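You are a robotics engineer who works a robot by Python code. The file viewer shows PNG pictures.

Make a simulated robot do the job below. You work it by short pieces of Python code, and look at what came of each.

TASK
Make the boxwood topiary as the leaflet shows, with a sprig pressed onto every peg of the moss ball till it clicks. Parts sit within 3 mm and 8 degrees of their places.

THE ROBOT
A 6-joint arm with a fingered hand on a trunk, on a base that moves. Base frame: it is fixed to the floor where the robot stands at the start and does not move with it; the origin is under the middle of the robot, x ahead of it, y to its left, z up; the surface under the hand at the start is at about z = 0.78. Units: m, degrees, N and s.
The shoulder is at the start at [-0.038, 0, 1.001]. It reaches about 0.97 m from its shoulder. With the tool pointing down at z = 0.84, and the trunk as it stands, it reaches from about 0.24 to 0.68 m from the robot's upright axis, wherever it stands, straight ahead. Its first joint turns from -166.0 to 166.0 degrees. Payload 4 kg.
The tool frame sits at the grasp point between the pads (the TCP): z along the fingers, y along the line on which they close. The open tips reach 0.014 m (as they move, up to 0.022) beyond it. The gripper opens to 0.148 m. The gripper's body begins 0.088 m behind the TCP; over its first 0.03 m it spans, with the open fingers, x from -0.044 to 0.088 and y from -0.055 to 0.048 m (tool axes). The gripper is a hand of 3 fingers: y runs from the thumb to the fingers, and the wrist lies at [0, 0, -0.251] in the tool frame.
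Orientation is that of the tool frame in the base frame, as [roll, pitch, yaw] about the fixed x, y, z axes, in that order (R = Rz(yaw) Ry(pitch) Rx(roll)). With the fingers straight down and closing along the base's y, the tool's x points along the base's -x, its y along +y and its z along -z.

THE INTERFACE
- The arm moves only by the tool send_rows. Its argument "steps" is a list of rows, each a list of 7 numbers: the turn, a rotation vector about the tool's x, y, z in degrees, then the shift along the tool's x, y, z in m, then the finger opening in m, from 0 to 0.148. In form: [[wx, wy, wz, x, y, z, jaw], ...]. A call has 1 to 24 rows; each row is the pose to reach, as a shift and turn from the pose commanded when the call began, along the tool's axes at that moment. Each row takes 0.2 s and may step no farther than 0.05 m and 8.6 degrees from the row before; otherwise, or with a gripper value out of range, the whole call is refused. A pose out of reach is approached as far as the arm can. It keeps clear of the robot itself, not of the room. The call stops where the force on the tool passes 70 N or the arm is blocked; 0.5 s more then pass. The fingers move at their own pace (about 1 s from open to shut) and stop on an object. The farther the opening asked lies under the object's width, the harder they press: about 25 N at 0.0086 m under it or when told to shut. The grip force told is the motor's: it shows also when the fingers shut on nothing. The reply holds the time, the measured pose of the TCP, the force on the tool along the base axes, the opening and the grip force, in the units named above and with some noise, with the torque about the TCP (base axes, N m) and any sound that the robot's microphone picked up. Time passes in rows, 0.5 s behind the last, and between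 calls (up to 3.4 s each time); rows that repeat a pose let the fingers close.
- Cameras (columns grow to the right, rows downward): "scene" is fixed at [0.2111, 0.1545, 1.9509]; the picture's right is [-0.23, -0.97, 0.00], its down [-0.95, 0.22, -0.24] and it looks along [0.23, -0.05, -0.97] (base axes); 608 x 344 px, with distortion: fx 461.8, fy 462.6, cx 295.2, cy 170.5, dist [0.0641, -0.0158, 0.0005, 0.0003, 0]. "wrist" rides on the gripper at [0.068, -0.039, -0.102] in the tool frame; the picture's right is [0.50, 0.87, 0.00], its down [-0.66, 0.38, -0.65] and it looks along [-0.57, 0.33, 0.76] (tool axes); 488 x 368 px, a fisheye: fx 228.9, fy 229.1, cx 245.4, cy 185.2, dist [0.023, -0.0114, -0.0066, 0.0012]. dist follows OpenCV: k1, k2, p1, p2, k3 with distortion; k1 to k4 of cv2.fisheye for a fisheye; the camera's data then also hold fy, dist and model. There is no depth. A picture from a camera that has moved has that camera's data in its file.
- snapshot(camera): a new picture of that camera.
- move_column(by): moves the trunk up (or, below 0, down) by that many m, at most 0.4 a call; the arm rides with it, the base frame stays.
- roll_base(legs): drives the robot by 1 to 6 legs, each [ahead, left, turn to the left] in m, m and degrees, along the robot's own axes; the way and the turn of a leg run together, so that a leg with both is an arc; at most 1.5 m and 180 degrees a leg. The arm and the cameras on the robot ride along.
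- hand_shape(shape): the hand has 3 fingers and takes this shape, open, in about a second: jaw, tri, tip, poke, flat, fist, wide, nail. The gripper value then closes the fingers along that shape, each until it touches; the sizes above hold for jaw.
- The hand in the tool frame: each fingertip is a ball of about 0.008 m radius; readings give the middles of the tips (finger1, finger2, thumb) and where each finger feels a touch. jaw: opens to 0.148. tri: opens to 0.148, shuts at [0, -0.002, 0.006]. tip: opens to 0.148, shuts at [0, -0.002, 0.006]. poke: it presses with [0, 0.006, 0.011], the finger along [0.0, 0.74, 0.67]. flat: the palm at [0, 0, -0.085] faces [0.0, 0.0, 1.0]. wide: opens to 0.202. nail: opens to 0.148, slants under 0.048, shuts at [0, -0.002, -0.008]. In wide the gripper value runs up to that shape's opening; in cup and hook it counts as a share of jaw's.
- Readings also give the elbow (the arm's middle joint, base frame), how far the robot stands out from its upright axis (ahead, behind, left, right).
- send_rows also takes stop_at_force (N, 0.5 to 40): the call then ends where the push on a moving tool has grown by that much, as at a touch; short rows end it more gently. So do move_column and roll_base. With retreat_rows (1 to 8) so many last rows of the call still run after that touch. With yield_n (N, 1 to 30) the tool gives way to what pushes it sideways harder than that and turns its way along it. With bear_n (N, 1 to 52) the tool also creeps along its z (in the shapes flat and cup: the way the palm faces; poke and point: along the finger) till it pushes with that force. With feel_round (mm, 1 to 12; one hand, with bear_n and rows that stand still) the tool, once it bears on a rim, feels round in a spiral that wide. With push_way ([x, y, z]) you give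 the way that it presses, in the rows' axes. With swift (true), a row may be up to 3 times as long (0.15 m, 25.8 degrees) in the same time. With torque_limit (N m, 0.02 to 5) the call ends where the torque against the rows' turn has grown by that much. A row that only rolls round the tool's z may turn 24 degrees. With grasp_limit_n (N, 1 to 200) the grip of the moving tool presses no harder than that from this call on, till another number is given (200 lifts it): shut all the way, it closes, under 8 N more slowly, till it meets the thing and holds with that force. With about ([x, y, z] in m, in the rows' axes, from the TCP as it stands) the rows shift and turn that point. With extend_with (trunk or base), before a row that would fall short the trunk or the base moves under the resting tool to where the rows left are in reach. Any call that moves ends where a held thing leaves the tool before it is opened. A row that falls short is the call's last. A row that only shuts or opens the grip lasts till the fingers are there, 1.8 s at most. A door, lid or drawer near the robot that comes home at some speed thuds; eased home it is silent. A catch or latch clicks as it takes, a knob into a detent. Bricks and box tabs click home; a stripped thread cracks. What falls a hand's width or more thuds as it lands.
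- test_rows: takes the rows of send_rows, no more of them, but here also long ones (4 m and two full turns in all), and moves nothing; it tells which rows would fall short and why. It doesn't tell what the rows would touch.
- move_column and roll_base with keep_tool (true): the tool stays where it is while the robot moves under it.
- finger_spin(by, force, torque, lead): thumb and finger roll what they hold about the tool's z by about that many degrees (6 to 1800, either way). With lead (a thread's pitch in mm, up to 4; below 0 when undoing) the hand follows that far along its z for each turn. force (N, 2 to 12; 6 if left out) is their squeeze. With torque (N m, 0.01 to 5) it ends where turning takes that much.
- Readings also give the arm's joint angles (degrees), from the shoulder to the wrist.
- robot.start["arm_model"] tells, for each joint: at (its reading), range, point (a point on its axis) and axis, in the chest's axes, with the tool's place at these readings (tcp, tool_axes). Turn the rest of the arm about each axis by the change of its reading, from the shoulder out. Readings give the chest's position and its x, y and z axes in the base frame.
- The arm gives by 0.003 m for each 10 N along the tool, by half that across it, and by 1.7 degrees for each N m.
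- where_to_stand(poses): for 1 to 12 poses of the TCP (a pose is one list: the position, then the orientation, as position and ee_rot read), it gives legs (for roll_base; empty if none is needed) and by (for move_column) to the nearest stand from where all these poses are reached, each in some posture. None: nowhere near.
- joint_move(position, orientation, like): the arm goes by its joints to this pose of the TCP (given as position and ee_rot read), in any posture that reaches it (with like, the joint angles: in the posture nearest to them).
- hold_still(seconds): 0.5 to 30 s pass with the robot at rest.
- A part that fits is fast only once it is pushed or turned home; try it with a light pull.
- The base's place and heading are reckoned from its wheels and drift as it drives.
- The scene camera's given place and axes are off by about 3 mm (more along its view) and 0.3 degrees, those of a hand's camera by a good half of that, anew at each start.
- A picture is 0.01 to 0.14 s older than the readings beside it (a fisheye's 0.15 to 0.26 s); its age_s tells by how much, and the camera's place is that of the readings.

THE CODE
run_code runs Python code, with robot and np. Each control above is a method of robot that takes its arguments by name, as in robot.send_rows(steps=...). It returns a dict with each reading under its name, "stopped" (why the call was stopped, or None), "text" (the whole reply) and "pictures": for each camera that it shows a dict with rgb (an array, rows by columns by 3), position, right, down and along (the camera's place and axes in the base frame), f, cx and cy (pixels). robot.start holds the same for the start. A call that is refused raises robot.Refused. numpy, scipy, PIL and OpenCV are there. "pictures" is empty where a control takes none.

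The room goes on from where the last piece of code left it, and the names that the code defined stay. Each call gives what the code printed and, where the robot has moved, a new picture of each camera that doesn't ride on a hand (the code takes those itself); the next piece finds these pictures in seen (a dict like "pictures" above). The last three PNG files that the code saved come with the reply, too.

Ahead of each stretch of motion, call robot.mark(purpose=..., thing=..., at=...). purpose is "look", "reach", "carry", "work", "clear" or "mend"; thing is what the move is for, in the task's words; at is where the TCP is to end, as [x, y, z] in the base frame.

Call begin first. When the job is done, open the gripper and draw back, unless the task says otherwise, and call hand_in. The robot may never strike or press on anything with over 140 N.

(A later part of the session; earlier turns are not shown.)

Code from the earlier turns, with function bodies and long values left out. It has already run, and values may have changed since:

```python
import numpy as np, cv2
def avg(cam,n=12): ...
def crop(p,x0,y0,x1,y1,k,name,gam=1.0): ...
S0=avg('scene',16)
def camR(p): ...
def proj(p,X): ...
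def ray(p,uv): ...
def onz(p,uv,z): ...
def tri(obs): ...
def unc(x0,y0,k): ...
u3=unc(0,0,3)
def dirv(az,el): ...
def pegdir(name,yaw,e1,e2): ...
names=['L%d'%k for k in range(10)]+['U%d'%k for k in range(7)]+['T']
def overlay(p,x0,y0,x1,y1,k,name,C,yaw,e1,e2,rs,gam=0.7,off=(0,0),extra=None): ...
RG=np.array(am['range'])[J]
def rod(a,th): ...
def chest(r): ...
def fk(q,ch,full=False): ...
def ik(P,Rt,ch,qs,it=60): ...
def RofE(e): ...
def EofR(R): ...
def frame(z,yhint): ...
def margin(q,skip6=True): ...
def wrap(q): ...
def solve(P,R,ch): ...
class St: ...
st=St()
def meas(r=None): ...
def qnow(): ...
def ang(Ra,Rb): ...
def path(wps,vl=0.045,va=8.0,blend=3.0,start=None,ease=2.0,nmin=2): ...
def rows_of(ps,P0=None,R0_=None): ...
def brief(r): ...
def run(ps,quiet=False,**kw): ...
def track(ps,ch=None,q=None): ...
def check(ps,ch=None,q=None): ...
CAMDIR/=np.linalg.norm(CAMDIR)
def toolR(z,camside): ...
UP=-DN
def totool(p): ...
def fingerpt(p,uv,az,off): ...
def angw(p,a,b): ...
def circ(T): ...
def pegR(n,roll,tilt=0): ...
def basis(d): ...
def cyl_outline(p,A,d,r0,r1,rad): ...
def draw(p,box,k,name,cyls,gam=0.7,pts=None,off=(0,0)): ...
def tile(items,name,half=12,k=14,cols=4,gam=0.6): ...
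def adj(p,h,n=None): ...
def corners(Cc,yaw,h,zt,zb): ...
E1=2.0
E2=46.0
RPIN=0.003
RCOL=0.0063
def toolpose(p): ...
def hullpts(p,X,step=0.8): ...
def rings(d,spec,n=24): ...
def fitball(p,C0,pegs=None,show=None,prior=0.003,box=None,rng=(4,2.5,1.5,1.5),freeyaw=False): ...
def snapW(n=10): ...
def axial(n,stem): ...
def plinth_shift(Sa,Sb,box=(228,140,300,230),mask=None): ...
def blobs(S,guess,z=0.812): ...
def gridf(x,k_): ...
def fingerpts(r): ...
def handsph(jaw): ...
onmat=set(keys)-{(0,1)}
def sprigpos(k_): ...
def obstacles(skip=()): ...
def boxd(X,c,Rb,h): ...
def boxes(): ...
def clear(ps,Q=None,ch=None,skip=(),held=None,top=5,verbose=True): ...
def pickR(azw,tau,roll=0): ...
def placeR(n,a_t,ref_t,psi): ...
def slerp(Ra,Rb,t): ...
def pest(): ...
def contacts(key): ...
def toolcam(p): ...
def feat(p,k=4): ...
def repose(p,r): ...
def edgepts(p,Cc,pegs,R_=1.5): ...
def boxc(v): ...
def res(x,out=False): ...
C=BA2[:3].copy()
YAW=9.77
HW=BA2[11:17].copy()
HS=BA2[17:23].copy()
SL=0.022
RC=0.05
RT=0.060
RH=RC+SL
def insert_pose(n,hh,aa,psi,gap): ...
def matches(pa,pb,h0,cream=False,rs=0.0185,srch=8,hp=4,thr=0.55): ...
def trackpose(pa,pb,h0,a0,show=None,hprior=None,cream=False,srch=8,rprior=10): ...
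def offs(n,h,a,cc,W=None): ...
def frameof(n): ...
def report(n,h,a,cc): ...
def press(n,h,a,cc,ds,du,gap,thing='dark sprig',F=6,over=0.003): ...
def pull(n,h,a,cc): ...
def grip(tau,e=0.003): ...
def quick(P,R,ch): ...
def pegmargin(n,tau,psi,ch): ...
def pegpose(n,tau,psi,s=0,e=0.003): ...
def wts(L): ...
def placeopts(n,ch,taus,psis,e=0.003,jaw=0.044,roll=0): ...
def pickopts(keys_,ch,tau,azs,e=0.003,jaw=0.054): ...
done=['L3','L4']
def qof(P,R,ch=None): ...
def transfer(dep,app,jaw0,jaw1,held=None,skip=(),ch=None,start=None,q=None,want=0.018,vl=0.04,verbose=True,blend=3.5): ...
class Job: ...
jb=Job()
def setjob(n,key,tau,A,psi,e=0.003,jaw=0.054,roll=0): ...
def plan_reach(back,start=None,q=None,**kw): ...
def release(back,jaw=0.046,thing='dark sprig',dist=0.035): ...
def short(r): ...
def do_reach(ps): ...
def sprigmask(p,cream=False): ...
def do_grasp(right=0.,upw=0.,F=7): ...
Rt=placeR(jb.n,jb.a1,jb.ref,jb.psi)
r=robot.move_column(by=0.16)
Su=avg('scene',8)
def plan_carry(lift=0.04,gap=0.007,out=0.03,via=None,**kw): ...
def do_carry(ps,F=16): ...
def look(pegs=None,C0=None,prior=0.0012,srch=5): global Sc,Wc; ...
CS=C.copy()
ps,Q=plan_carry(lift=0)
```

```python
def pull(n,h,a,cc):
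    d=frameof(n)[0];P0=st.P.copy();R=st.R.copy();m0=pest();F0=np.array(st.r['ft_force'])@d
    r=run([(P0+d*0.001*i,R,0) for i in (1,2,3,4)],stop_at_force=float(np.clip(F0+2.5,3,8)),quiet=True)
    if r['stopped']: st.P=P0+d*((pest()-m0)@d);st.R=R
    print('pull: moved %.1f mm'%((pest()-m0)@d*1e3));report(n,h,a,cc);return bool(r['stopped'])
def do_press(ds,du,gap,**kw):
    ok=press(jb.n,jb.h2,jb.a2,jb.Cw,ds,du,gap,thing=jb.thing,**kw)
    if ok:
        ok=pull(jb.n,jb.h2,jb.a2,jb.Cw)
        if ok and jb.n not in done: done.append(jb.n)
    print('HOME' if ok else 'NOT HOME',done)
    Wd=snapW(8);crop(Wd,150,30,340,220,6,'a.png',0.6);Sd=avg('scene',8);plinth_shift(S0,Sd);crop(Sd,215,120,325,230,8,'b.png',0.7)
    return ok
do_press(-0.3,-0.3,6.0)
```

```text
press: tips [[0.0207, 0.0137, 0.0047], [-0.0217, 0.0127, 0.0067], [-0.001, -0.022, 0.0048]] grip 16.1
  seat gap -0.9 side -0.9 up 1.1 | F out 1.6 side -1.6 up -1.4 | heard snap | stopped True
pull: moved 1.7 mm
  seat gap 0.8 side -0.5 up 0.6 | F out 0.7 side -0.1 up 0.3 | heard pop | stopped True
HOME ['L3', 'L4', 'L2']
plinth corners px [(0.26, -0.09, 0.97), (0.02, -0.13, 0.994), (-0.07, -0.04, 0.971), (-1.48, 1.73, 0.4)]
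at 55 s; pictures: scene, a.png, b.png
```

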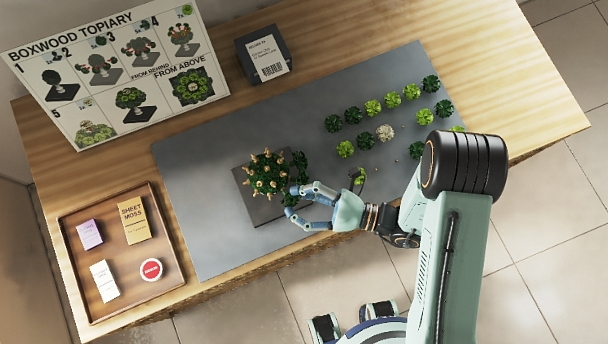

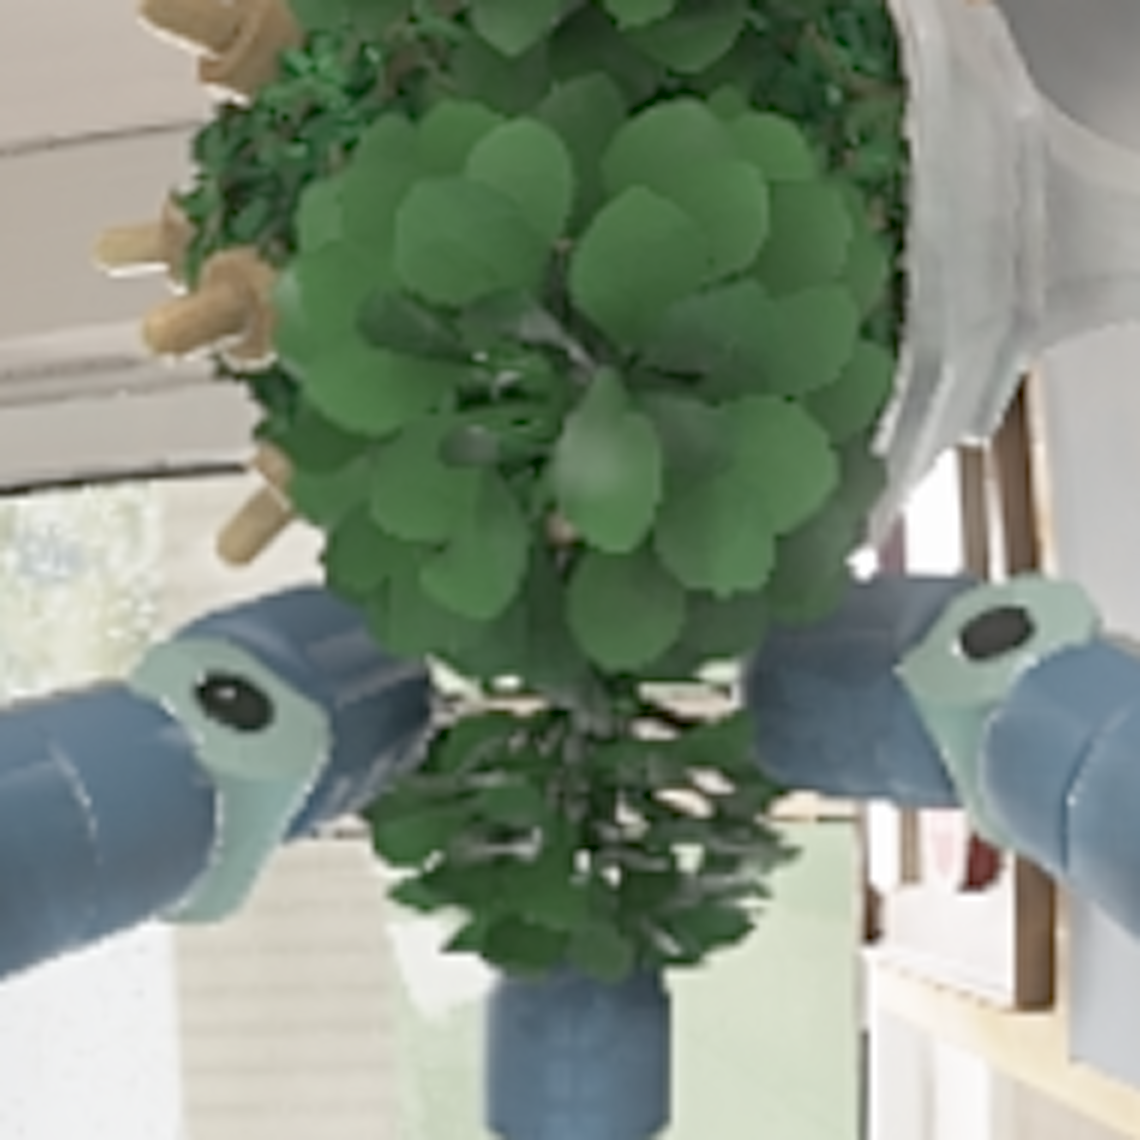

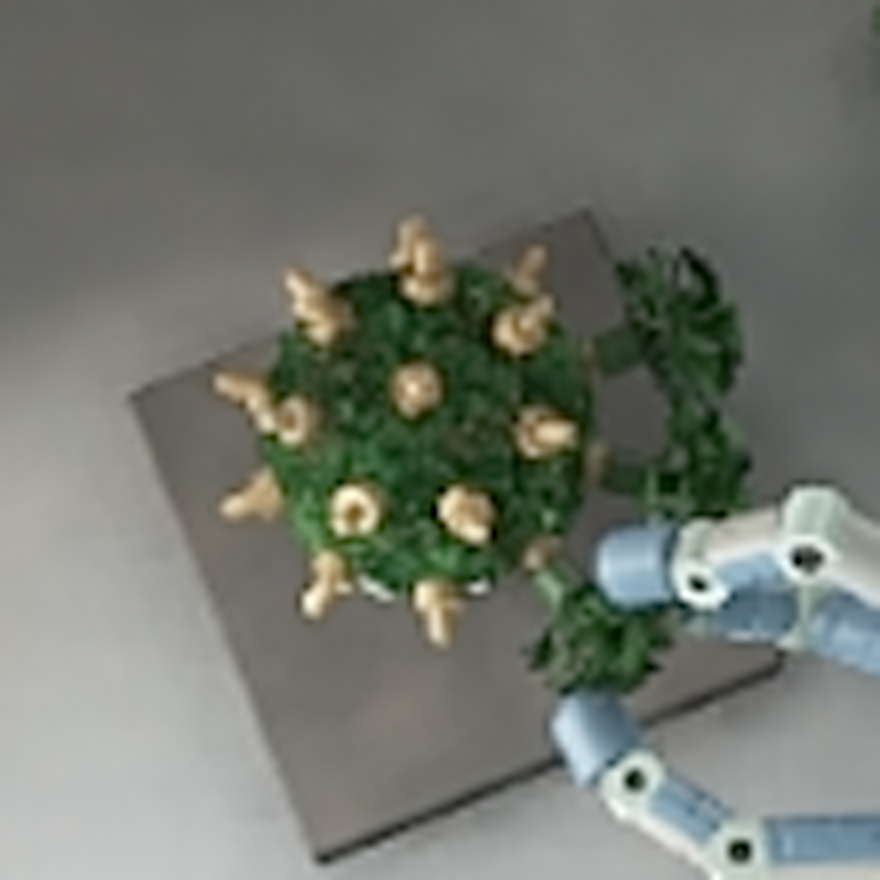

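```python
done.remove('L2')
d,side,up=frameof('L2')
robot.mark(purpose='mend',thing=jb.thing,at=list(st.P+d*0.012))
r=run([(st.P+d*s,st.R,0) for s in (0.003,0.008,0.012)],quiet=True);short(r)
def pull(n,h,a,cc):
    d=frameof(n)[0];P0=st.P.copy();R=st.R.copy();m0=pest();F0=np.array(st.r['ft_force'])@d
    r=run([(P0+d*0.0003*i,R,0) for i in range(1,8)],stop_at_force=float(np.clip(F0+1.0,1.8,5)),quiet=True)
    if r['stopped']: st.P=P0+d*((pest()-m0)@d);st.R=R
    print('pull: moved %.1f mm'%((pest()-m0)@d*1e3),[k for k in r if k.startswith('stopped in')]);report(n,h,a,cc)
    return (bool(r['stopped']) or np.array(r['ft_force'])@d<-0.8) and not r.get('heard')
look()
```

```text
t 56.4 stopped None heard None F [1.1, -1.0, -0.5] err [ 1.2 -1.   0.9] q [ 21.1  58.5 131.6  96.   91.4  16.7] w 0.0349
ball [0.4618 0.158  0.9433] d mm [-0.5 -1.1  0.1] sd [0.39 1.2  0.26] n 17 ['U1', 'U2'] rms px 0.15 grow 0.12 dyaw -0.0
tips (array([0.0003, 0.0004, 0.0056]), np.float64(0.024427162154585246))
track: n 136 inl 62 shift [ 0.8 -0.4  0.7] rot [1.9 0.1 0.1] axis change 1.6 h [0.0007 0.0003 0.011 ] stem [ 0.0116 -0.0066  0.0287]
at grasp: gap 2.6 side 0.4 up 0.4 | lean side 0.1 up -0.1
tracked:  gap 1.5 side 1.2 up 0.8 | lean side -1.0 up -1.3
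tracked vs model ball: gap 2.4 side 2.0 up 0.9 | lean side -1.0 up -1.3
picture right = side 0.01 up -1.00 ; toward camera = side 1.00 up -0.00
at 56 s; pictures: scene, a.png, b.png
```

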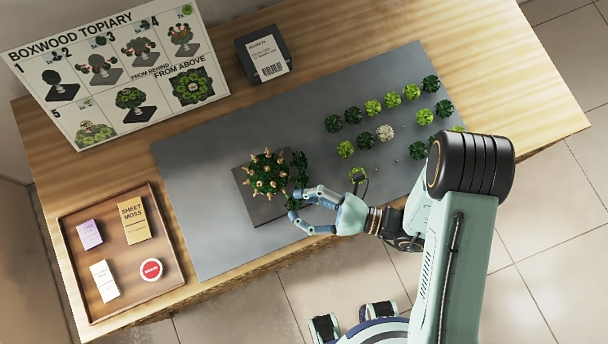

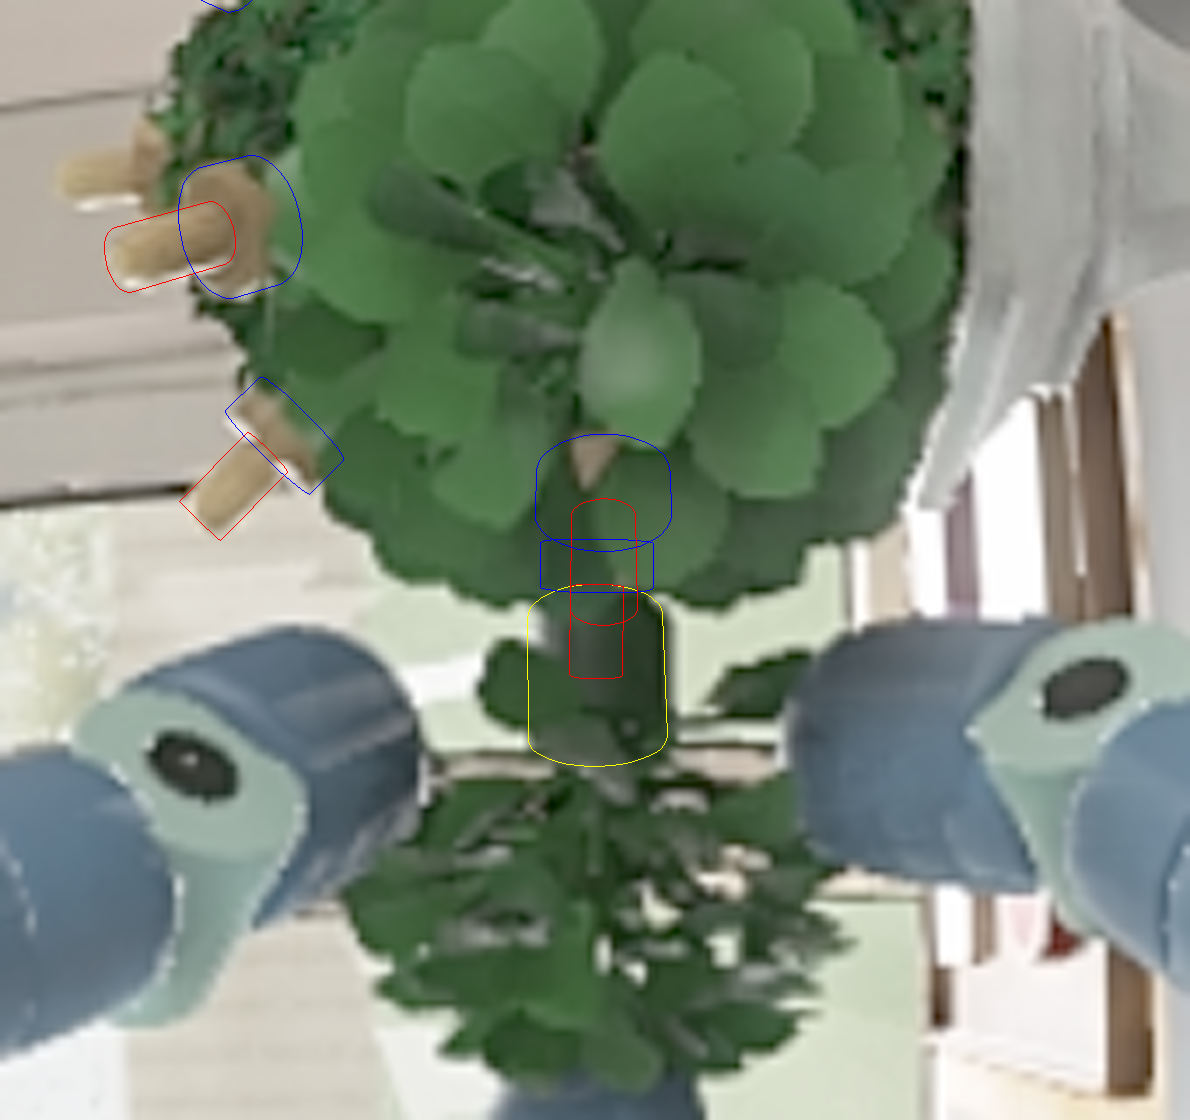

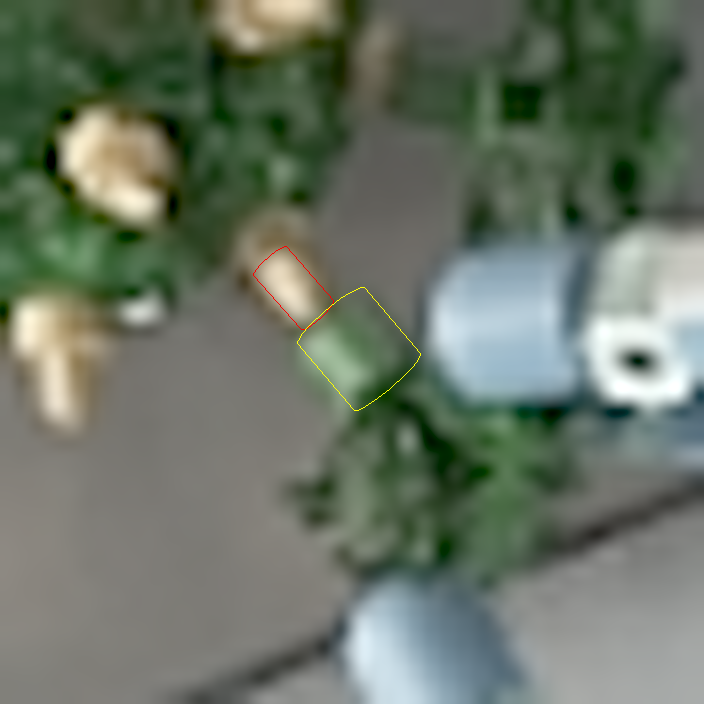

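```python
do_press(-0.3,0.0,2.2)
```

```text
press: tips [[0.0215, 0.014, 0.0048], [-0.0209, 0.0125, 0.0061], [0.0003, -0.0232, 0.0055]] grip 16.0
  seat gap -1.0 side 0.2 up -0.1 | F out 1.9 side -0.6 up -1.8 | heard snap | stopped True
pull: moved 0.5 mm ['stopped in row 6']
  seat gap -0.5 side -0.0 up -0.4 | F out -0.6 side -0.9 up -0.3 | heard None | stopped True
HOME ['L3', 'L4', 'L2']
plinth corners px [(0.19, -0.08, 0.982), (0.02, -0.15, 0.995), (-0.08, 0.06, 0.968), (-1.78, 1.98, 0.43)]
at 61 s; pictures: scene, a.png, b.png
```

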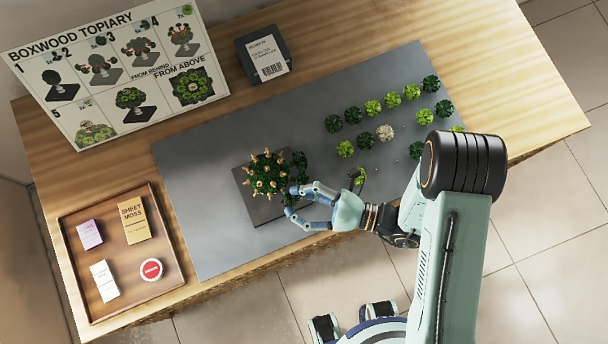

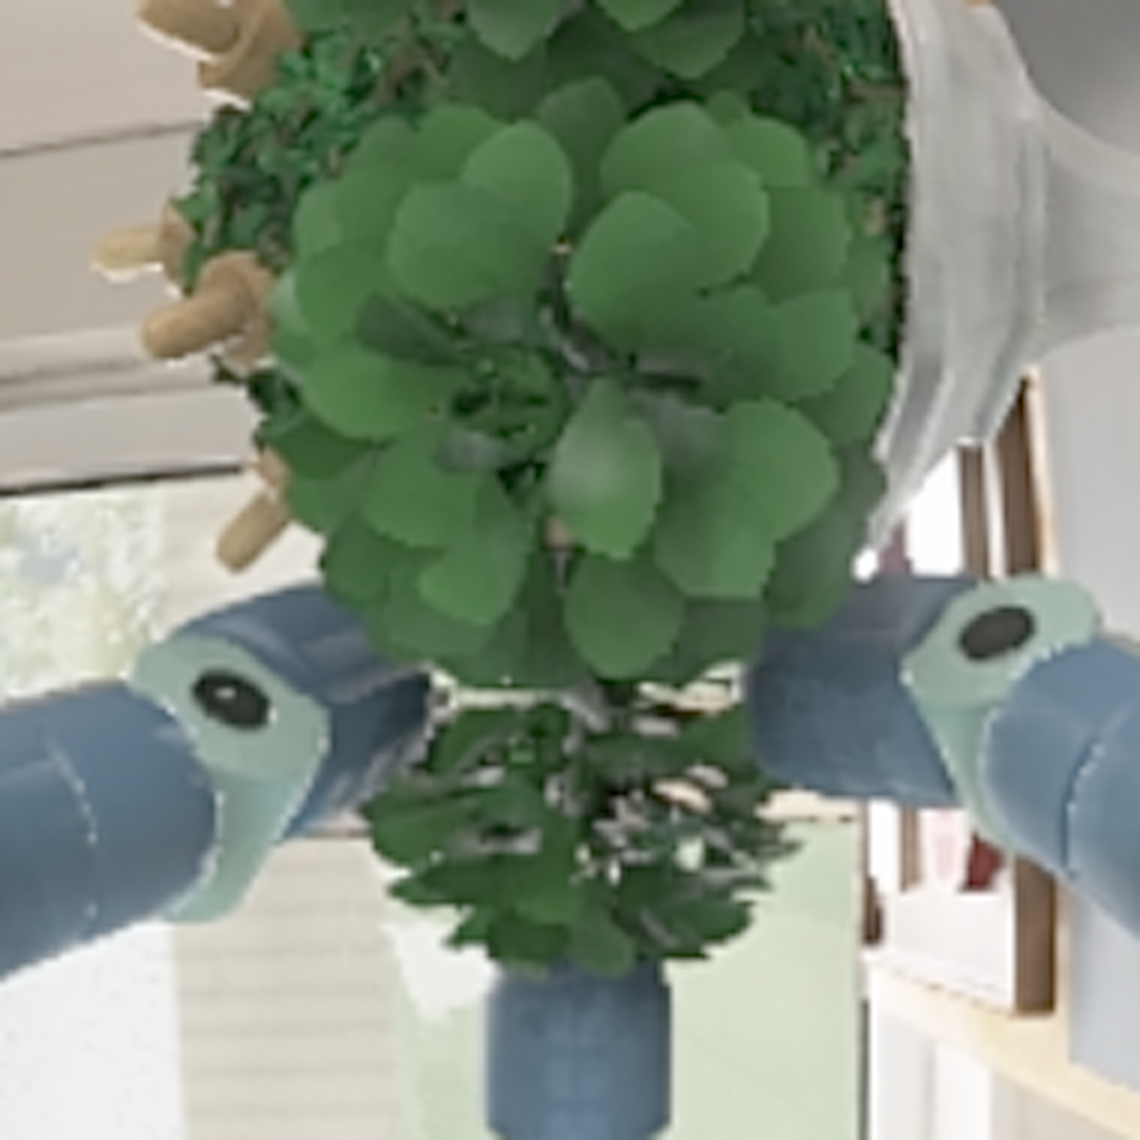

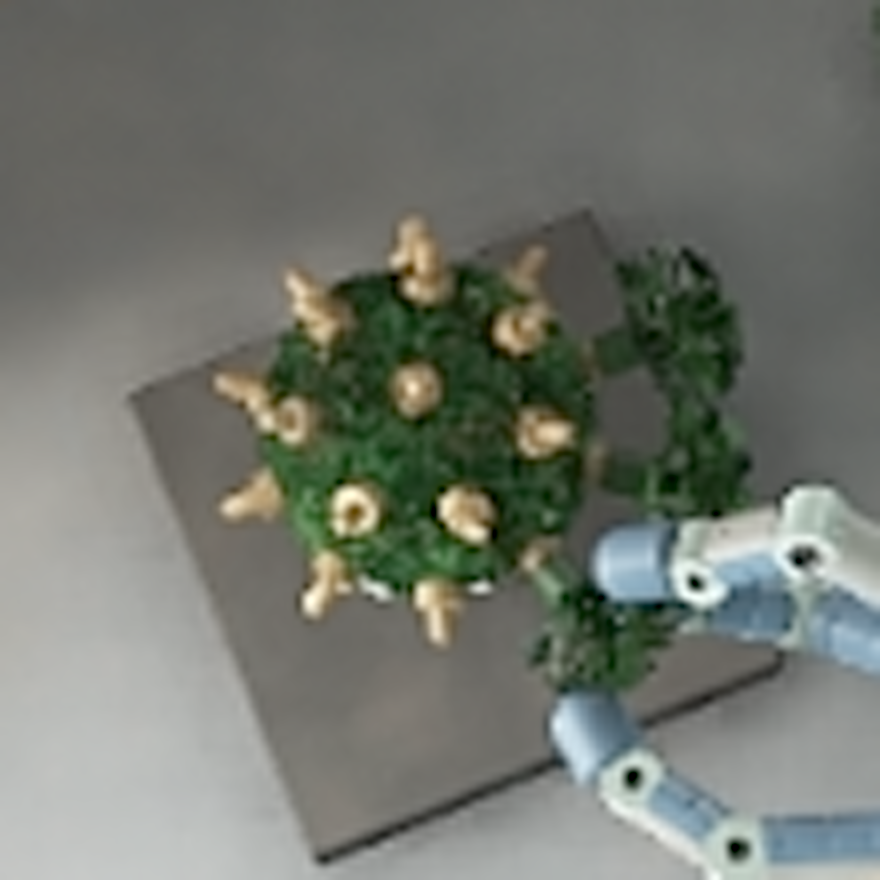

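```python
ch=chest(st.r);psis=range(-40,121,20);print('         ',' '.join('%7d'%p for p in psis))
placeopts('L1',ch,(0,20,35),psis);done.append('L1');placeopts('L0',ch,(0,20,35),psis);done.remove('L1')
azs=[10,70,100,130,160,190,220,250,280]
for tau in (35,20,0):
    print('tau',tau,' '.join('%10d'%p for p in azs));pickopts([(1,1),(2,0),(2,1),(1,5),(2,5)],ch,tau,azs)
for n,k_,tau,A,psi in [('L1',(1,1),20,10,45),('L1',(1,1),20,100,45),('L1',(1,1),20,190,45),('L1',(1,1),20,280,45),('L0',(2,0),20,280,30),('L0',(2,0),20,190,30),('L0',(2,0),20,40,30)]: setjob(n,k_,tau,A,psi)
```

```text
-40     -20       0      20      40      60      80     100     120
L1 tau 0    6/-6    6/-6     6/0     6/8     6/9     6/0    6/-6    6/-6     6/0
L1 tau 20  -6/-10  -4/-10    0/-3     4/6    9/12    14/7    18/3    18/3    11/7
L1 tau 35 -11/-15  -7/-13   -1/-5     6/4    14/9   22/14   27/11    16/9     6/9
L0 tau 0   20/-6   20/-6    20/0    20/8    20/9    20/0   20/-6   20/-6    20/0
L0 tau 20  25/-10  29/-10   35/-3    34/6   28/12    21/7    14/3     8/3     4/7
L0 tau 35  15/-15  22/-13   31/-5    42/4    31/9   18/14    7/11    -2/9    -8/4
tau 35         10         70        100        130        160        190        220        250        280
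(1, 1)    25/89/2   57/57/-8    48/39/3   33/28/-8  25/28/-20    27/28/2  38/33/-21   55/47/-8    49/65/3
(2, 0)  -99/103/3    41/71/6    57/48/6   48/30/-8   37/21/-2    36/21/2  46/28/-21   58/46/-8    44/68/3
(2, 1)  -99/104/2   40/69/-8    57/46/3   48/27/-8  39/18/-20    40/20/2  52/31/-21   55/51/-8    33/75/3
(1, 5)  -99/105/2   44/57/-8    58/32/3   50/15/-8  48/14/-20    57/28/2   52/49/-3   20/77/-7  -99/101/6
(2, 5)  -99/112/2  -99/81/-8    47/41/3   57/16/-8   58/6/-20    55/27/2   36/53/-3  -99/80/-7  -99/105/6
tau 20         10         70        100        130        160        190        220        250        280
(1, 1)    51/63/2   59/43/-3    48/29/0   39/15/-4   35/3/-16     36/9/2  42/21/-16   52/35/-3    61/48/0
(2, 0)    30/76/3    53/55/8    61/39/0   54/24/-3     47/9/7     47/8/2  52/22/-16   62/38/-3   55/53/10
(2, 1)    22/80/2   50/55/-3    60/38/0   56/22/-4   50/9/-16    51/12/2  58/26/-16   59/42/-3    47/58/0
(1, 5)   -99/92/2   47/50/-3   58/32/10   62/17/-4  60/15/-16    60/27/3    53/44/7   35/62/-3     4/85/0
(2, 5)   -99/99/2   10/70/-3   39/44/10   51/28/-4  54/24/-16    48/34/3    31/53/7  -99/86/-3   -99/84/0
tau 0         10         70        100        130        160        190        220        250        280
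(1, 1)    53/31/2    53/31/2  53/31/-10    53/31/2  53/31/-10    53/31/2  53/31/-10    53/31/2  53/31/-10
(2, 0)    61/40/3    61/40/2  61/40/-10    61/40/3   61/40/16    61/40/2  61/40/-10    61/40/3   61/40/16
(2, 1)    59/42/2    59/42/2  59/42/-10    59/42/2  59/42/-10    59/42/2  59/42/-10    59/42/2  59/42/-10
(1, 5)    45/50/2    45/50/3   45/50/16    45/50/2  45/50/-10    45/50/3   45/50/16    45/50/2  45/50/-10
(2, 5)     8/70/2     8/70/3    8/70/16     8/70/2   8/70/-10     8/70/3    8/70/16     8/70/2   8/70/-10
q pick [  8.  62.  70.  -6.  63. 106.] q place [ -55.   49.  135. -103.   79. -102.]
q pick [  1.  50.  98. -43.  30.  57.] q place [ -55.   49.  135. -103.   79. -102.]
q pick [  14.   46.  111.   89.    9. -171.] q place [ -55.   49.  135. -103.   79. -102.]
q pick [ 19.  56.  83.  26.  49. 162.] q place [ -55.   49.  135. -103.   79. -102.]
q pick [ 11.  62.  70.  25.  54. 173.] q place [ -55.   54.  102.  -67.   82. -111.]
q pick [   5.   50.  100.   40.    9. -114.] q place [ -55.   54.  102.  -67.   82. -111.]
q pick [ -2.  68.  55. -13.  69.  89.] q place [ -55.   54.  102.  -67.   82. -111.]
at 61 s; pictures: none, as the robot has not moved
```

```python
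def trial_carry(Q,**kw):
    d=frameof(jb.n)[0];R=placeR(jb.n,jb.a,jb.ref,jb.psi);P=C+d*(RT+0.007+SL)-R@jb.h;q=ik(jb.Pg,jb.Rg,chest(st.r),Q[-1])[0]
    return transfer([(jb.Pg+UP*0.045,jb.Rg)],[(P+d*kw.pop('out',0.025),R),(P+d*0.008,R),(P,R)],0.,0.,held=(jb.h,jb.a),skip=[jb.n,jb.key],vl=0.035,start=(jb.Pg,jb.Rg,0.),q=q,**kw)
setjob('L1',(1,1),25,100,60)
back=-st.R[:,2]
clear([(st.P+back*s,st.R,0.046) for s in np.linspace(0,0.035,8)],skip=['L2']);
ps,Q=plan_reach(back,start=(st.P+back*0.035,st.R,0.046));ps2,Q2=trial_carry(Q)
print(np.array([p[0] for p in ps2])[::3])
```

```text
q pick [ -1.  51.  99. -52.  32.  67.] q place [ -56.   51.  129.  -94.   80. -121.]
clear mm: [('sL3', 11.3, 'row1/s24'), ('urn', 13.6, 'row0/s0'), ('ball', 19.3, 'row0/s0'), ('U1', 25.4, 'row0/s24'), ('U0', 29.3, 'row0/s24')]
bow (0, 0, 0.1) mid clearance 14
rows 25 ik err 0.0 margins [132.  53.  17.  75.  12. 107.] max dq [3.3 2.6 7.8 9.2 7.3 7.1] end [ -2.  48. 100. -49.  34.  65.]
clear mm: [('sL4', 13.8, 'row22/s41'), ('(1, 0)', 17.7, 'row24/s0'), ('(1, 1)', 18.7, 'row24/s24'), ('(0, 0)', 20.0, 'row24/s28')]
bow (0, 0.13, 0) mid clearance 10
rows 38 ik err 0.0 margins [103.  67.  16.  73.  35.  52.] max dq [2.  3.2 1.3 3.5 3.1 8.5] end [ -59.   51.  130.  -91.   80. -120.]
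clear mm: [('mat', 6.6, 'row0/s44'), ('sL2', 10.2, 'row32/s43'), ('(1, 2)', 13.4, 'row0/s12'), ('sL4', 14.0, 'row3/s41')]
[[ 0.5215 -0.0964  0.8279]
 [ 0.511  -0.0803  0.8922]
 [ 0.4963 -0.0576  0.9312]
 [ 0.4815 -0.0347  0.9646]
 [ 0.4666 -0.0118  0.9951]
 [ 0.4516  0.0113  1.016 ]
 [ 0.4365  0.0345  1.0317]
 [ 0.4212  0.0581  1.0356]
 [ 0.4058  0.0818  1.0335]
 [ 0.3901  0.106   1.0201]
 [ 0.3743  0.1304  1.0019]
 [ 0.3581  0.1554  0.976 ]
 [ 0.3587  0.176   0.9502]]
at 61 s; pictures: none, as the robot has not moved
```

```python
def transfer(dep,app,jaw0,jaw1,held=None,skip=(),ch=None,start=None,q=None,want=0.018,vl=0.04,verbose=True,blend=3.5,dqmax=22):
    ch=ch or chest(st.r);start=start or (st.P,st.R,jaw0);q=qnow() if q is None else q
    qa=track([(P,R,0) for P,R in dep],ch,q)[0][-1] if dep else q;qb=qof(*app[0],ch);ts=np.linspace(0,1,9)[1:-1]
    mid=[fk(qa*(1-t)+qb*t,ch) for t in ts];Pa=dep[-1][0] if dep else start[0];Pb=app[0][0];Ra=dep[-1][1] if dep else start[1]
    line=[Pa*(1-t)+Pb*t for t in ts];sl=[slerp(Ra,app[0][1],t) for t in ts]
    e=(Pb-Pa)*[1,1,0];out=np.cross(UP,e/np.linalg.norm(e));out*=np.sign(out@((Pa+Pb)/2-C)+1e-9)
    cands=[(o_,u,o,k_) for o_ in (0,1) for u in (0,0.025,0.05,0.08,0.11,0.15) for o in (0,0.025,0.05,0.08,0.11) for k_ in ((1,0.6,1.7) if u+o>0 else (1,))]
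    def build(o_,u,o,k_): return [(line[i]+(UP*u+out*o)*np.sin(np.pi*t**k_),mid[i][1] if o_ else sl[i]) for i,t in enumerate(ts)]
    def length(c):
        X=np.array([Pa]+[p for p,_ in build(*c)]+[Pb]);return np.linalg.norm(np.diff(X,axis=0),axis=1).sum()+0.03*c[0]
    best=None;fails={0:0,1:0};tried=0
    for c in sorted(cands,key=length):
        if fails[c[0]]>5: continue
        W=build(*c)
        if clear([(P,R,max(jaw0,jaw1)) for P,R in W],ch=ch,skip=skip,held=held,verbose=False)[0][1][0]<want*0.6: continue
        wps=[(P,R,jaw0) for P,R in dep]+[(P,R,jaw0+(jaw1-jaw0)*min(1,t*1.5)) for (P,R),t in zip(W,ts)]+[(P,R,jaw1) for P,R in app]
        ps=path(wps,start=start,vl=vl,blend=blend);Q,E=track(ps,ch,q);mg=np.minimum(Q-RG[:,0],RG[:,1]-Q).min()
        if E.max()>1e-3 or mg<3 or np.abs(np.diff(Q,axis=0)).max()>dqmax or Q[:,4].min()<7: fails[c[0]]+=1;continue
        far=[i for i,p in enumerate(ps) if np.linalg.norm(p[0]-start[0])>0.055 and np.linalg.norm(p[0]-ps[-1][0])>0.04]
        cl=clear([ps[i] for i in far],Q[far],ch,skip,held,verbose=False)[0][1][0];tried+=1
        if best is None or cl>best[0]+0.001: best=(cl,ps,Q,c)
        if cl>=want or tried>25: break
    assert best,'no path'
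    if verbose: print('bow',best[3],'mid clearance %.0f'%(best[0]*1e3));check(best[1],ch,q);clear(best[1],best[2],ch,skip,held,top=4)
    return best[1],best[2]
for k_,tau,A,psi in [((1,1),10,190,45),((1,5),20,190,55),((1,1),0,190,30),((1,1),0,130,30)]:
    print('---',k_,tau,A,psi);setjob('L1',k_,tau,A,psi)
    try:
        ps,Q=plan_reach(back,start=(st.P+back*0.035,st.R,0.046));ps2,Q2=trial_carry(Q)
    except AssertionError as e: print(e)
```

```text
--- (1, 1) 10 190 45
q pick [ 12.  47. 103.  17.  17. -98.] q place [ -55.   55.  137. -111.   90.  -93.]
bow (1, 0, 0, 1) mid clearance 34
rows 30 ik err 0.0 margins [134.  60.  17.  75.  25.  75.] max dq [2.  3.3 3.5 4.9 5.8 6.4] end [ 13.  43. 105.  15.  19. -97.]
clear mm: [('(1, 2)', 15.8, 'row29/s24'), ('(1, 0)', 16.1, 'row29/s0'), ('(1, 1)', 18.7, 'row29/s12'), ('sL3', 25.0, 'row0/s0')]
bow (1, 0.08, 0.11, 1.7) mid clearance 23
rows 30 ik err 0.0 margins [101.  63.   7.  56.  25.  63.] max dq [4.5 3.2 3.7 8.  7.3 2.2] end [ -58.   55.  138. -108.   90.  -91.]
clear mm: [('mat', 6.6, 'row0/s44'), ('(1, 2)', 9.4, 'row0/s26'), ('(1, 0)', 9.4, 'row0/s1'), ('sL2', 12.9, 'row29/s43')]
--- (1, 5) 20 190 55
q pick [  34.   58.   81.   37.   28. -136.] q place [ -56.   51.  132. -100.   82. -112.]
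bow (1, 0, 0, 1) mid clearance 39
rows 32 ik err 0.0 margins [127.  60.  17.  74.  25.  36.] max dq [3.1 3.4 2.9 4.4 4.2 7.6] end [  35.   54.   84.   37.   29. -136.]
clear mm: [('(1, 4)', 16.1, 'row31/s0'), ('(1, 5)', 18.7, 'row31/s12'), ('(0, 4)', 24.3, 'row31/s4'), ('sL3', 24.9, 'row0/s0')]
bow (1, 0.08, 0.08, 1.7) mid clearance 19
rows 32 ik err 0.0 margins [102.  61.  13.  67.  33.  34.] max dq [5.1 2.9 4.  7.1 6.  2.5] end [ -59.   51.  133.  -97.   82. -110.]
clear mm: [('mat', 6.4, 'row0/s44'), ('(1, 4)', 8.5, 'row0/s2'), ('sL2', 12.9, 'row31/s43'), ('ball', 17.0, 'row31/s44')]
--- (1, 1) 0 190 30
q pick [ 11.  50.  93.   2.  32. -82.] q place [ -52.   62.  139. -117.  103.  -71.]
bow (1, 0, 0, 1) mid clearance 34
rows 29 ik err 0.0 margins [135.  60.  17.  75.  25.  90.] max dq [1.9 2.6 4.2 5.3 5.7 5. ] end [ 11.  47.  94.   2.  34. -82.]
clear mm: [('(1, 2)', 15.8, 'row28/s24'), ('(1, 0)', 16.1, 'row28/s0'), ('(1, 1)', 18.7, 'row28/s0'), ('(2, 1)', 22.4, 'row28/s12')]
bow (1, 0.15, 0.025, 1) mid clearance 19
rows 29 ik err 0.0 margins [104.  55.   7.  50.  13.  73.] max dq [3.6 3.8 3.9 7.9 7.9 4.3] end [ -55.   63.  140. -114.  102.  -69.]
clear mm: [('mat', 6.6, 'row0/s44'), ('(1, 0)', 10.0, 'row0/s1'), ('(1, 2)', 10.0, 'row0/s26'), ('sL2', 12.9, 'row28/s43')]
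--- (1, 1) 0 130 30
q pick [ 11.  50.  93.   2.  32. -22.] q place [ -52.   62.  139. -117.  103.  -71.]
bow (0, 0, 0, 1) mid clearance 34
rows 24 ik err 0.0 margins [135.  60.  17.  75.  25. 150.] max dq [2.  2.5 4.9 5.7 7.  3.1] end [ 11.  47.  94.   2.  34. -22.]
clear mm: [('(1, 0)', 15.8, 'row23/s0'), ('(1, 2)', 16.1, 'row23/s12'), ('(1, 1)', 18.7, 'row23/s0'), ('sL3', 24.7, 'row0/s24')]
bow (1, 0.11, 0.08, 1) mid clearance 20
rows 33 ik err 0.0 margins [103.  55.   7.  50.  13. 103.] max dq [3.7 3.  2.7 8.1 6.6 3.1] end [ -55.   63.  140. -114.  102.  -69.]
clear mm: [('mat', 6.7, 'row0/s44'), ('(1, 0)', 9.6, 'row0/s1'), ('(1, 2)', 10.1, 'row0/s13'), ('sL2', 12.9, 'row32/s43')]
at 61 s; pictures: none, as the robot has not moved
```

```python
camS=adj(S0,HS);uu=unc(260,220,6)
Ea,Eb=onz(camS,[u3(248,1030),u3(1773,378)],0.785);et=(Eb-Ea)/np.linalg.norm(Eb-Ea);en=np.cross(UP,et);print('edge',Ea,Eb,en,'origin dist',Ea@en,'ball',(C-Ea)@en)
print('cabinet foot',(onz(camS,[uu(100,305),uu(700,45)],0)-Ea)@en,'knees',onz(camS,[uu(365,570),uu(735,485)],0.47),'foot',onz(camS,[uu(615,505)],0.03))
ch1=chest(st.r)
def stance(y,dist=0.28,hd=0):
    x=(Ea@en-dist-en[1]*y)/en[0];Rz=rod(UP,np.radians(hd));return (Rz@ch1[0]+[x,y,0],Rz@ch1[1]),x
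def pegmargin(n,tau,psi,ch,s=0.022):
    h,a=grip(tau);R=placeR(n,a,CAMDIR,psi);d=pegdir(n,YAW,E1,E2)
    return min(quick(C+d*(RH+x)-R@h,R,ch)[0] for x in (0,s))
for y in (-0.2,-0.1,0,0.08,0.16,0.25):
    ch,x=stance(y);print('y',y,'x %.3f'%x)
    for n,psis in [('L6',(20,35,50)),('L7',(-10,-25,-40))]:
        print('  ',n,{tau:[round(pegmargin(n,tau,p,ch)) for p in psis] for tau in (45,50,55,60)})
```

```text
edge [0.2029 0.6666 0.785 ] [ 0.4351 -0.6815  0.785 ] [0.9855 0.1697 0.    ] origin dist 0.3131031216069825 ball 0.16945457915163625
cabinet foot [0.0058 0.0067] knees [[ 0.1117  0.1001  0.47  ]
 [ 0.1095 -0.0934  0.47  ]] foot [[ 0.083  -0.0863  0.03  ]]
y -0.2 x 0.068
   L6 {45: [13, 20, 21], 50: [22, 28, 28], 55: [31, 36, 35], 60: [39, 43, 42]}
   L7 {45: [-99, -99, -99], 50: [-99, -99, -99], 55: [-99, -99, -99], 60: [-99, -99, -99]}
y -0.1 x 0.051
   L6 {45: [13, 16, 16], 50: [22, 24, 23], 55: [30, 32, 30], 60: [37, 39, 36]}
   L7 {45: [-99, -99, -99], 50: [-99, -99, -99], 55: [-99, -99, -99], 60: [12, 4, -99]}
y 0 x 0.034
   L6 {45: [9, 10, 8], 50: [18, 18, 15], 55: [26, 26, 22], 60: [34, 33, 29]}
   L7 {45: [-99, -99, -99], 50: [3, 1, -5], 55: [14, 13, 8], 60: [23, 21, 16]}
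y 0.08 x 0.020
   L6 {45: [2, 2, -2], 50: [13, 11, 7], 55: [21, 19, 15], 60: [29, 27, 22]}
   L7 {45: [0, 2, 0], 50: [11, 12, 10], 55: [20, 20, 18], 60: [28, 28, 25]}
y 0.16 x 0.006
   L6 {45: [-99, -99, -99], 50: [3, -1, -99], 55: [14, 10, 4], 60: [23, 19, 12]}
   L7 {45: [6, 9, 9], 50: [15, 18, 17], 55: [23, 26, 24], 60: [31, 33, 31]}
y 0.25 x -0.009
   L6 {45: [-99, -99, -99], 50: [-99, -99, -99], 55: [-99, -99, -99], 60: [11, 0, -99]}
   L7 {45: [8, 14, 15], 50: [17, 22, 23], 55: [25, 30, 30], 60: [33, 37, 37]}
at 61 s; pictures: none, as the robot has not moved
```

```python
setjob('L1',(1,5),20,190,55)
release(back);Wr=snapW(8)
ps,Q=plan_reach(back)
do_reach(ps)
crop(Wr,140,20,350,220,5,'a.png',0.7)
```

```text
q pick [  34.   58.   81.   37.   28. -136.] q place [ -56.   51.  132. -100.   82. -112.]
released None None [-0.5, -0.1, 0.3] None
bow (1, 0, 0, 1) mid clearance 39
rows 32 ik err 0.0 margins [127.  60.  17.  74.  25.  36.] max dq [3.1 3.4 2.9 4.4 4.2 7.6] end [  35.   54.   84.   37.   29. -136.]
clear mm: [('(1, 4)', 16.1, 'row31/s0'), ('(1, 5)', 18.7, 'row31/s12'), ('(0, 4)', 24.3, 'row31/s4'), ('sL3', 24.9, 'row0/s0')]
t 70.4 stopped None heard None F [-0.6, 0.4, -0.3] err [ 2.3  0.9 -0. ] q [  35.1   54.3   83.2   36.1   29.  -135.2] w 0.0526
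at 70 s; pictures: scene, c.png, a.png
```

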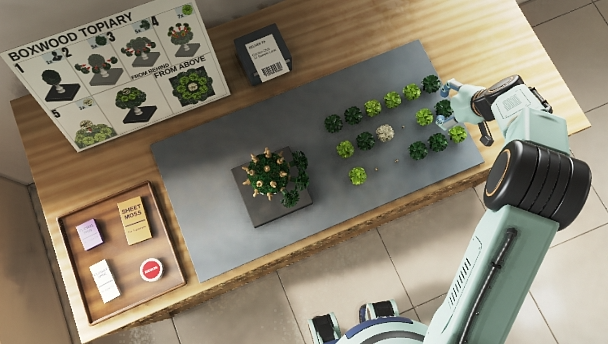

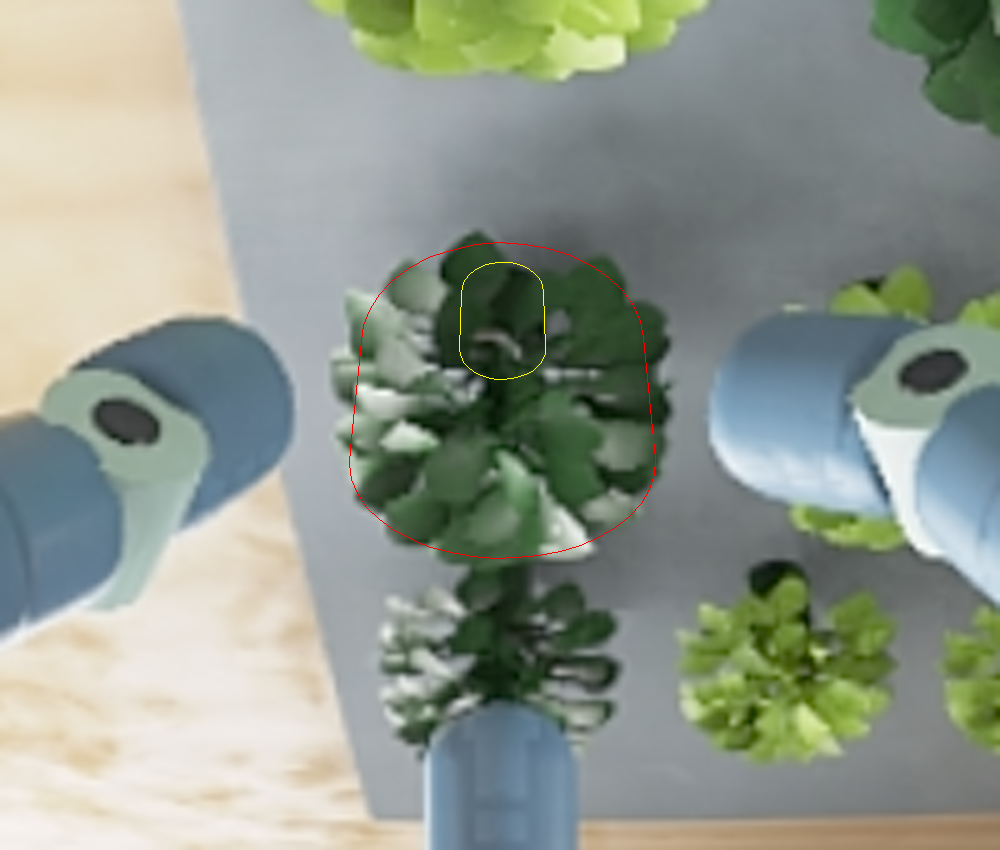

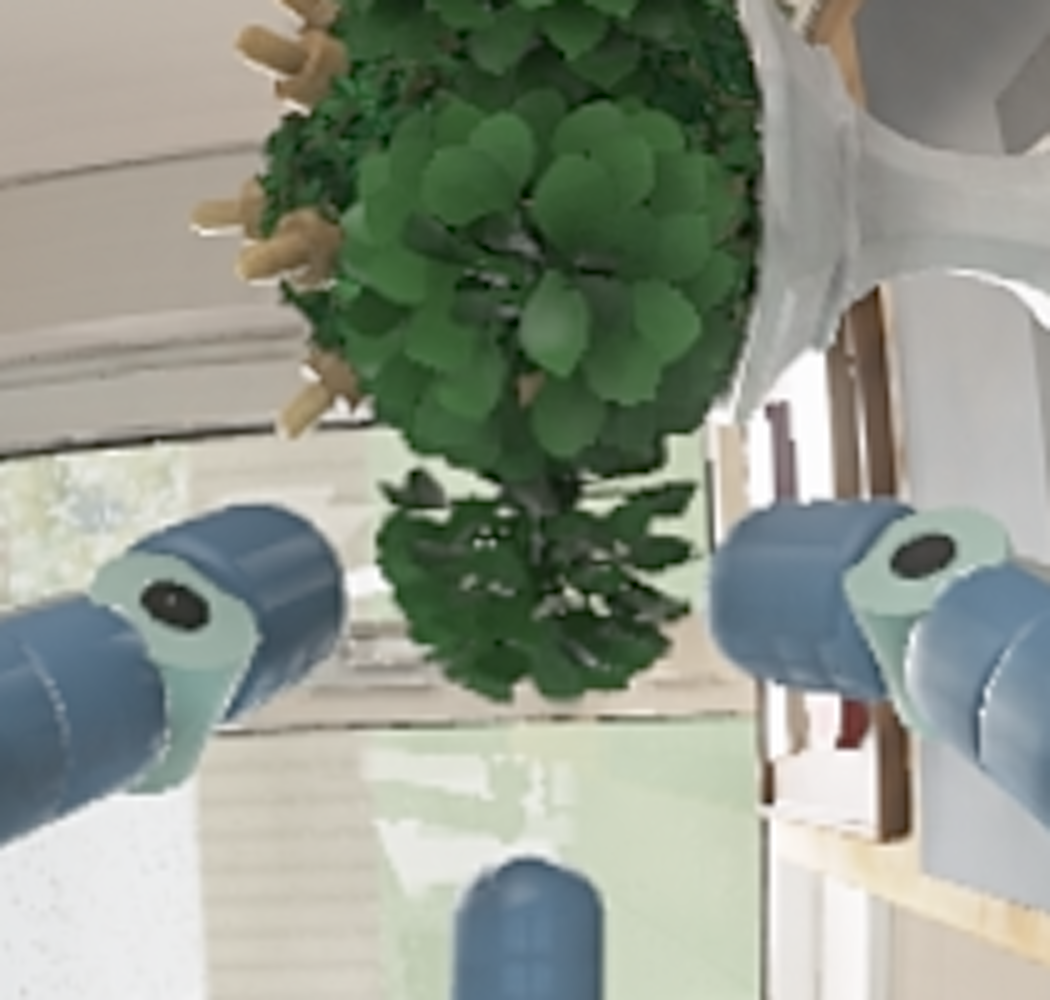

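```python
_run0=run
def run(ps,quiet=False,**kw):
    if len(ps)<=24: return _run0(ps,quiet,**kw)
    one=path(ps,blend=0,va=8.5,vl=0.045,ease=1.5)
    if len(ps)<=26 and len(one)<=24: return _run0(one,quiet,**kw)
    m=len(ps)//2
    r=_run0(path(ps[:m],blend=0,va=8.3,vl=0.04,ease=1.5),True,**kw)
    if r['stopped']: return r
    return _run0(path(ps[m:],blend=0,va=8.3,vl=0.035,ease=2),quiet,**kw)
do_grasp()
```

```text
t 71.8 stopped None heard None F [-0.4, 0.1, 0.3] err [2.5 0.8 1.2] q [  34.5   57.8   80.6   37.1   28.  -135.7] w 0.0526
off target [-0.2  0.1  1. ] None
t 73.0 stopped None heard None F [0.6, -0.4, 0.4] err [2.3 0.9 0.5] q [  34.5   57.9   80.6   37.1   28.  -135.7] w 0.0368
tips [[0.021, 0.0133, 0.0052], [-0.0246, 0.014, 0.0052], [-0.0002, -0.0243, 0.0056]] circ (array([-0.002 ,  0.0015,  0.0053]), np.float64(0.02584653230926214)) h0 [ 0.0007 -0.0003  0.0093]
normal elev [13. 54.  6.]
track: n 359 inl 307 shift [ 0.4  1.  -0.1] rot [ 0.5 -0.1 -0.2] axis change 0.6 h [0.0011 0.0008 0.0091] stem [ 0.0076 -0.0032  0.0298]
at 73 s; pictures: scene, b.png, a.png
```

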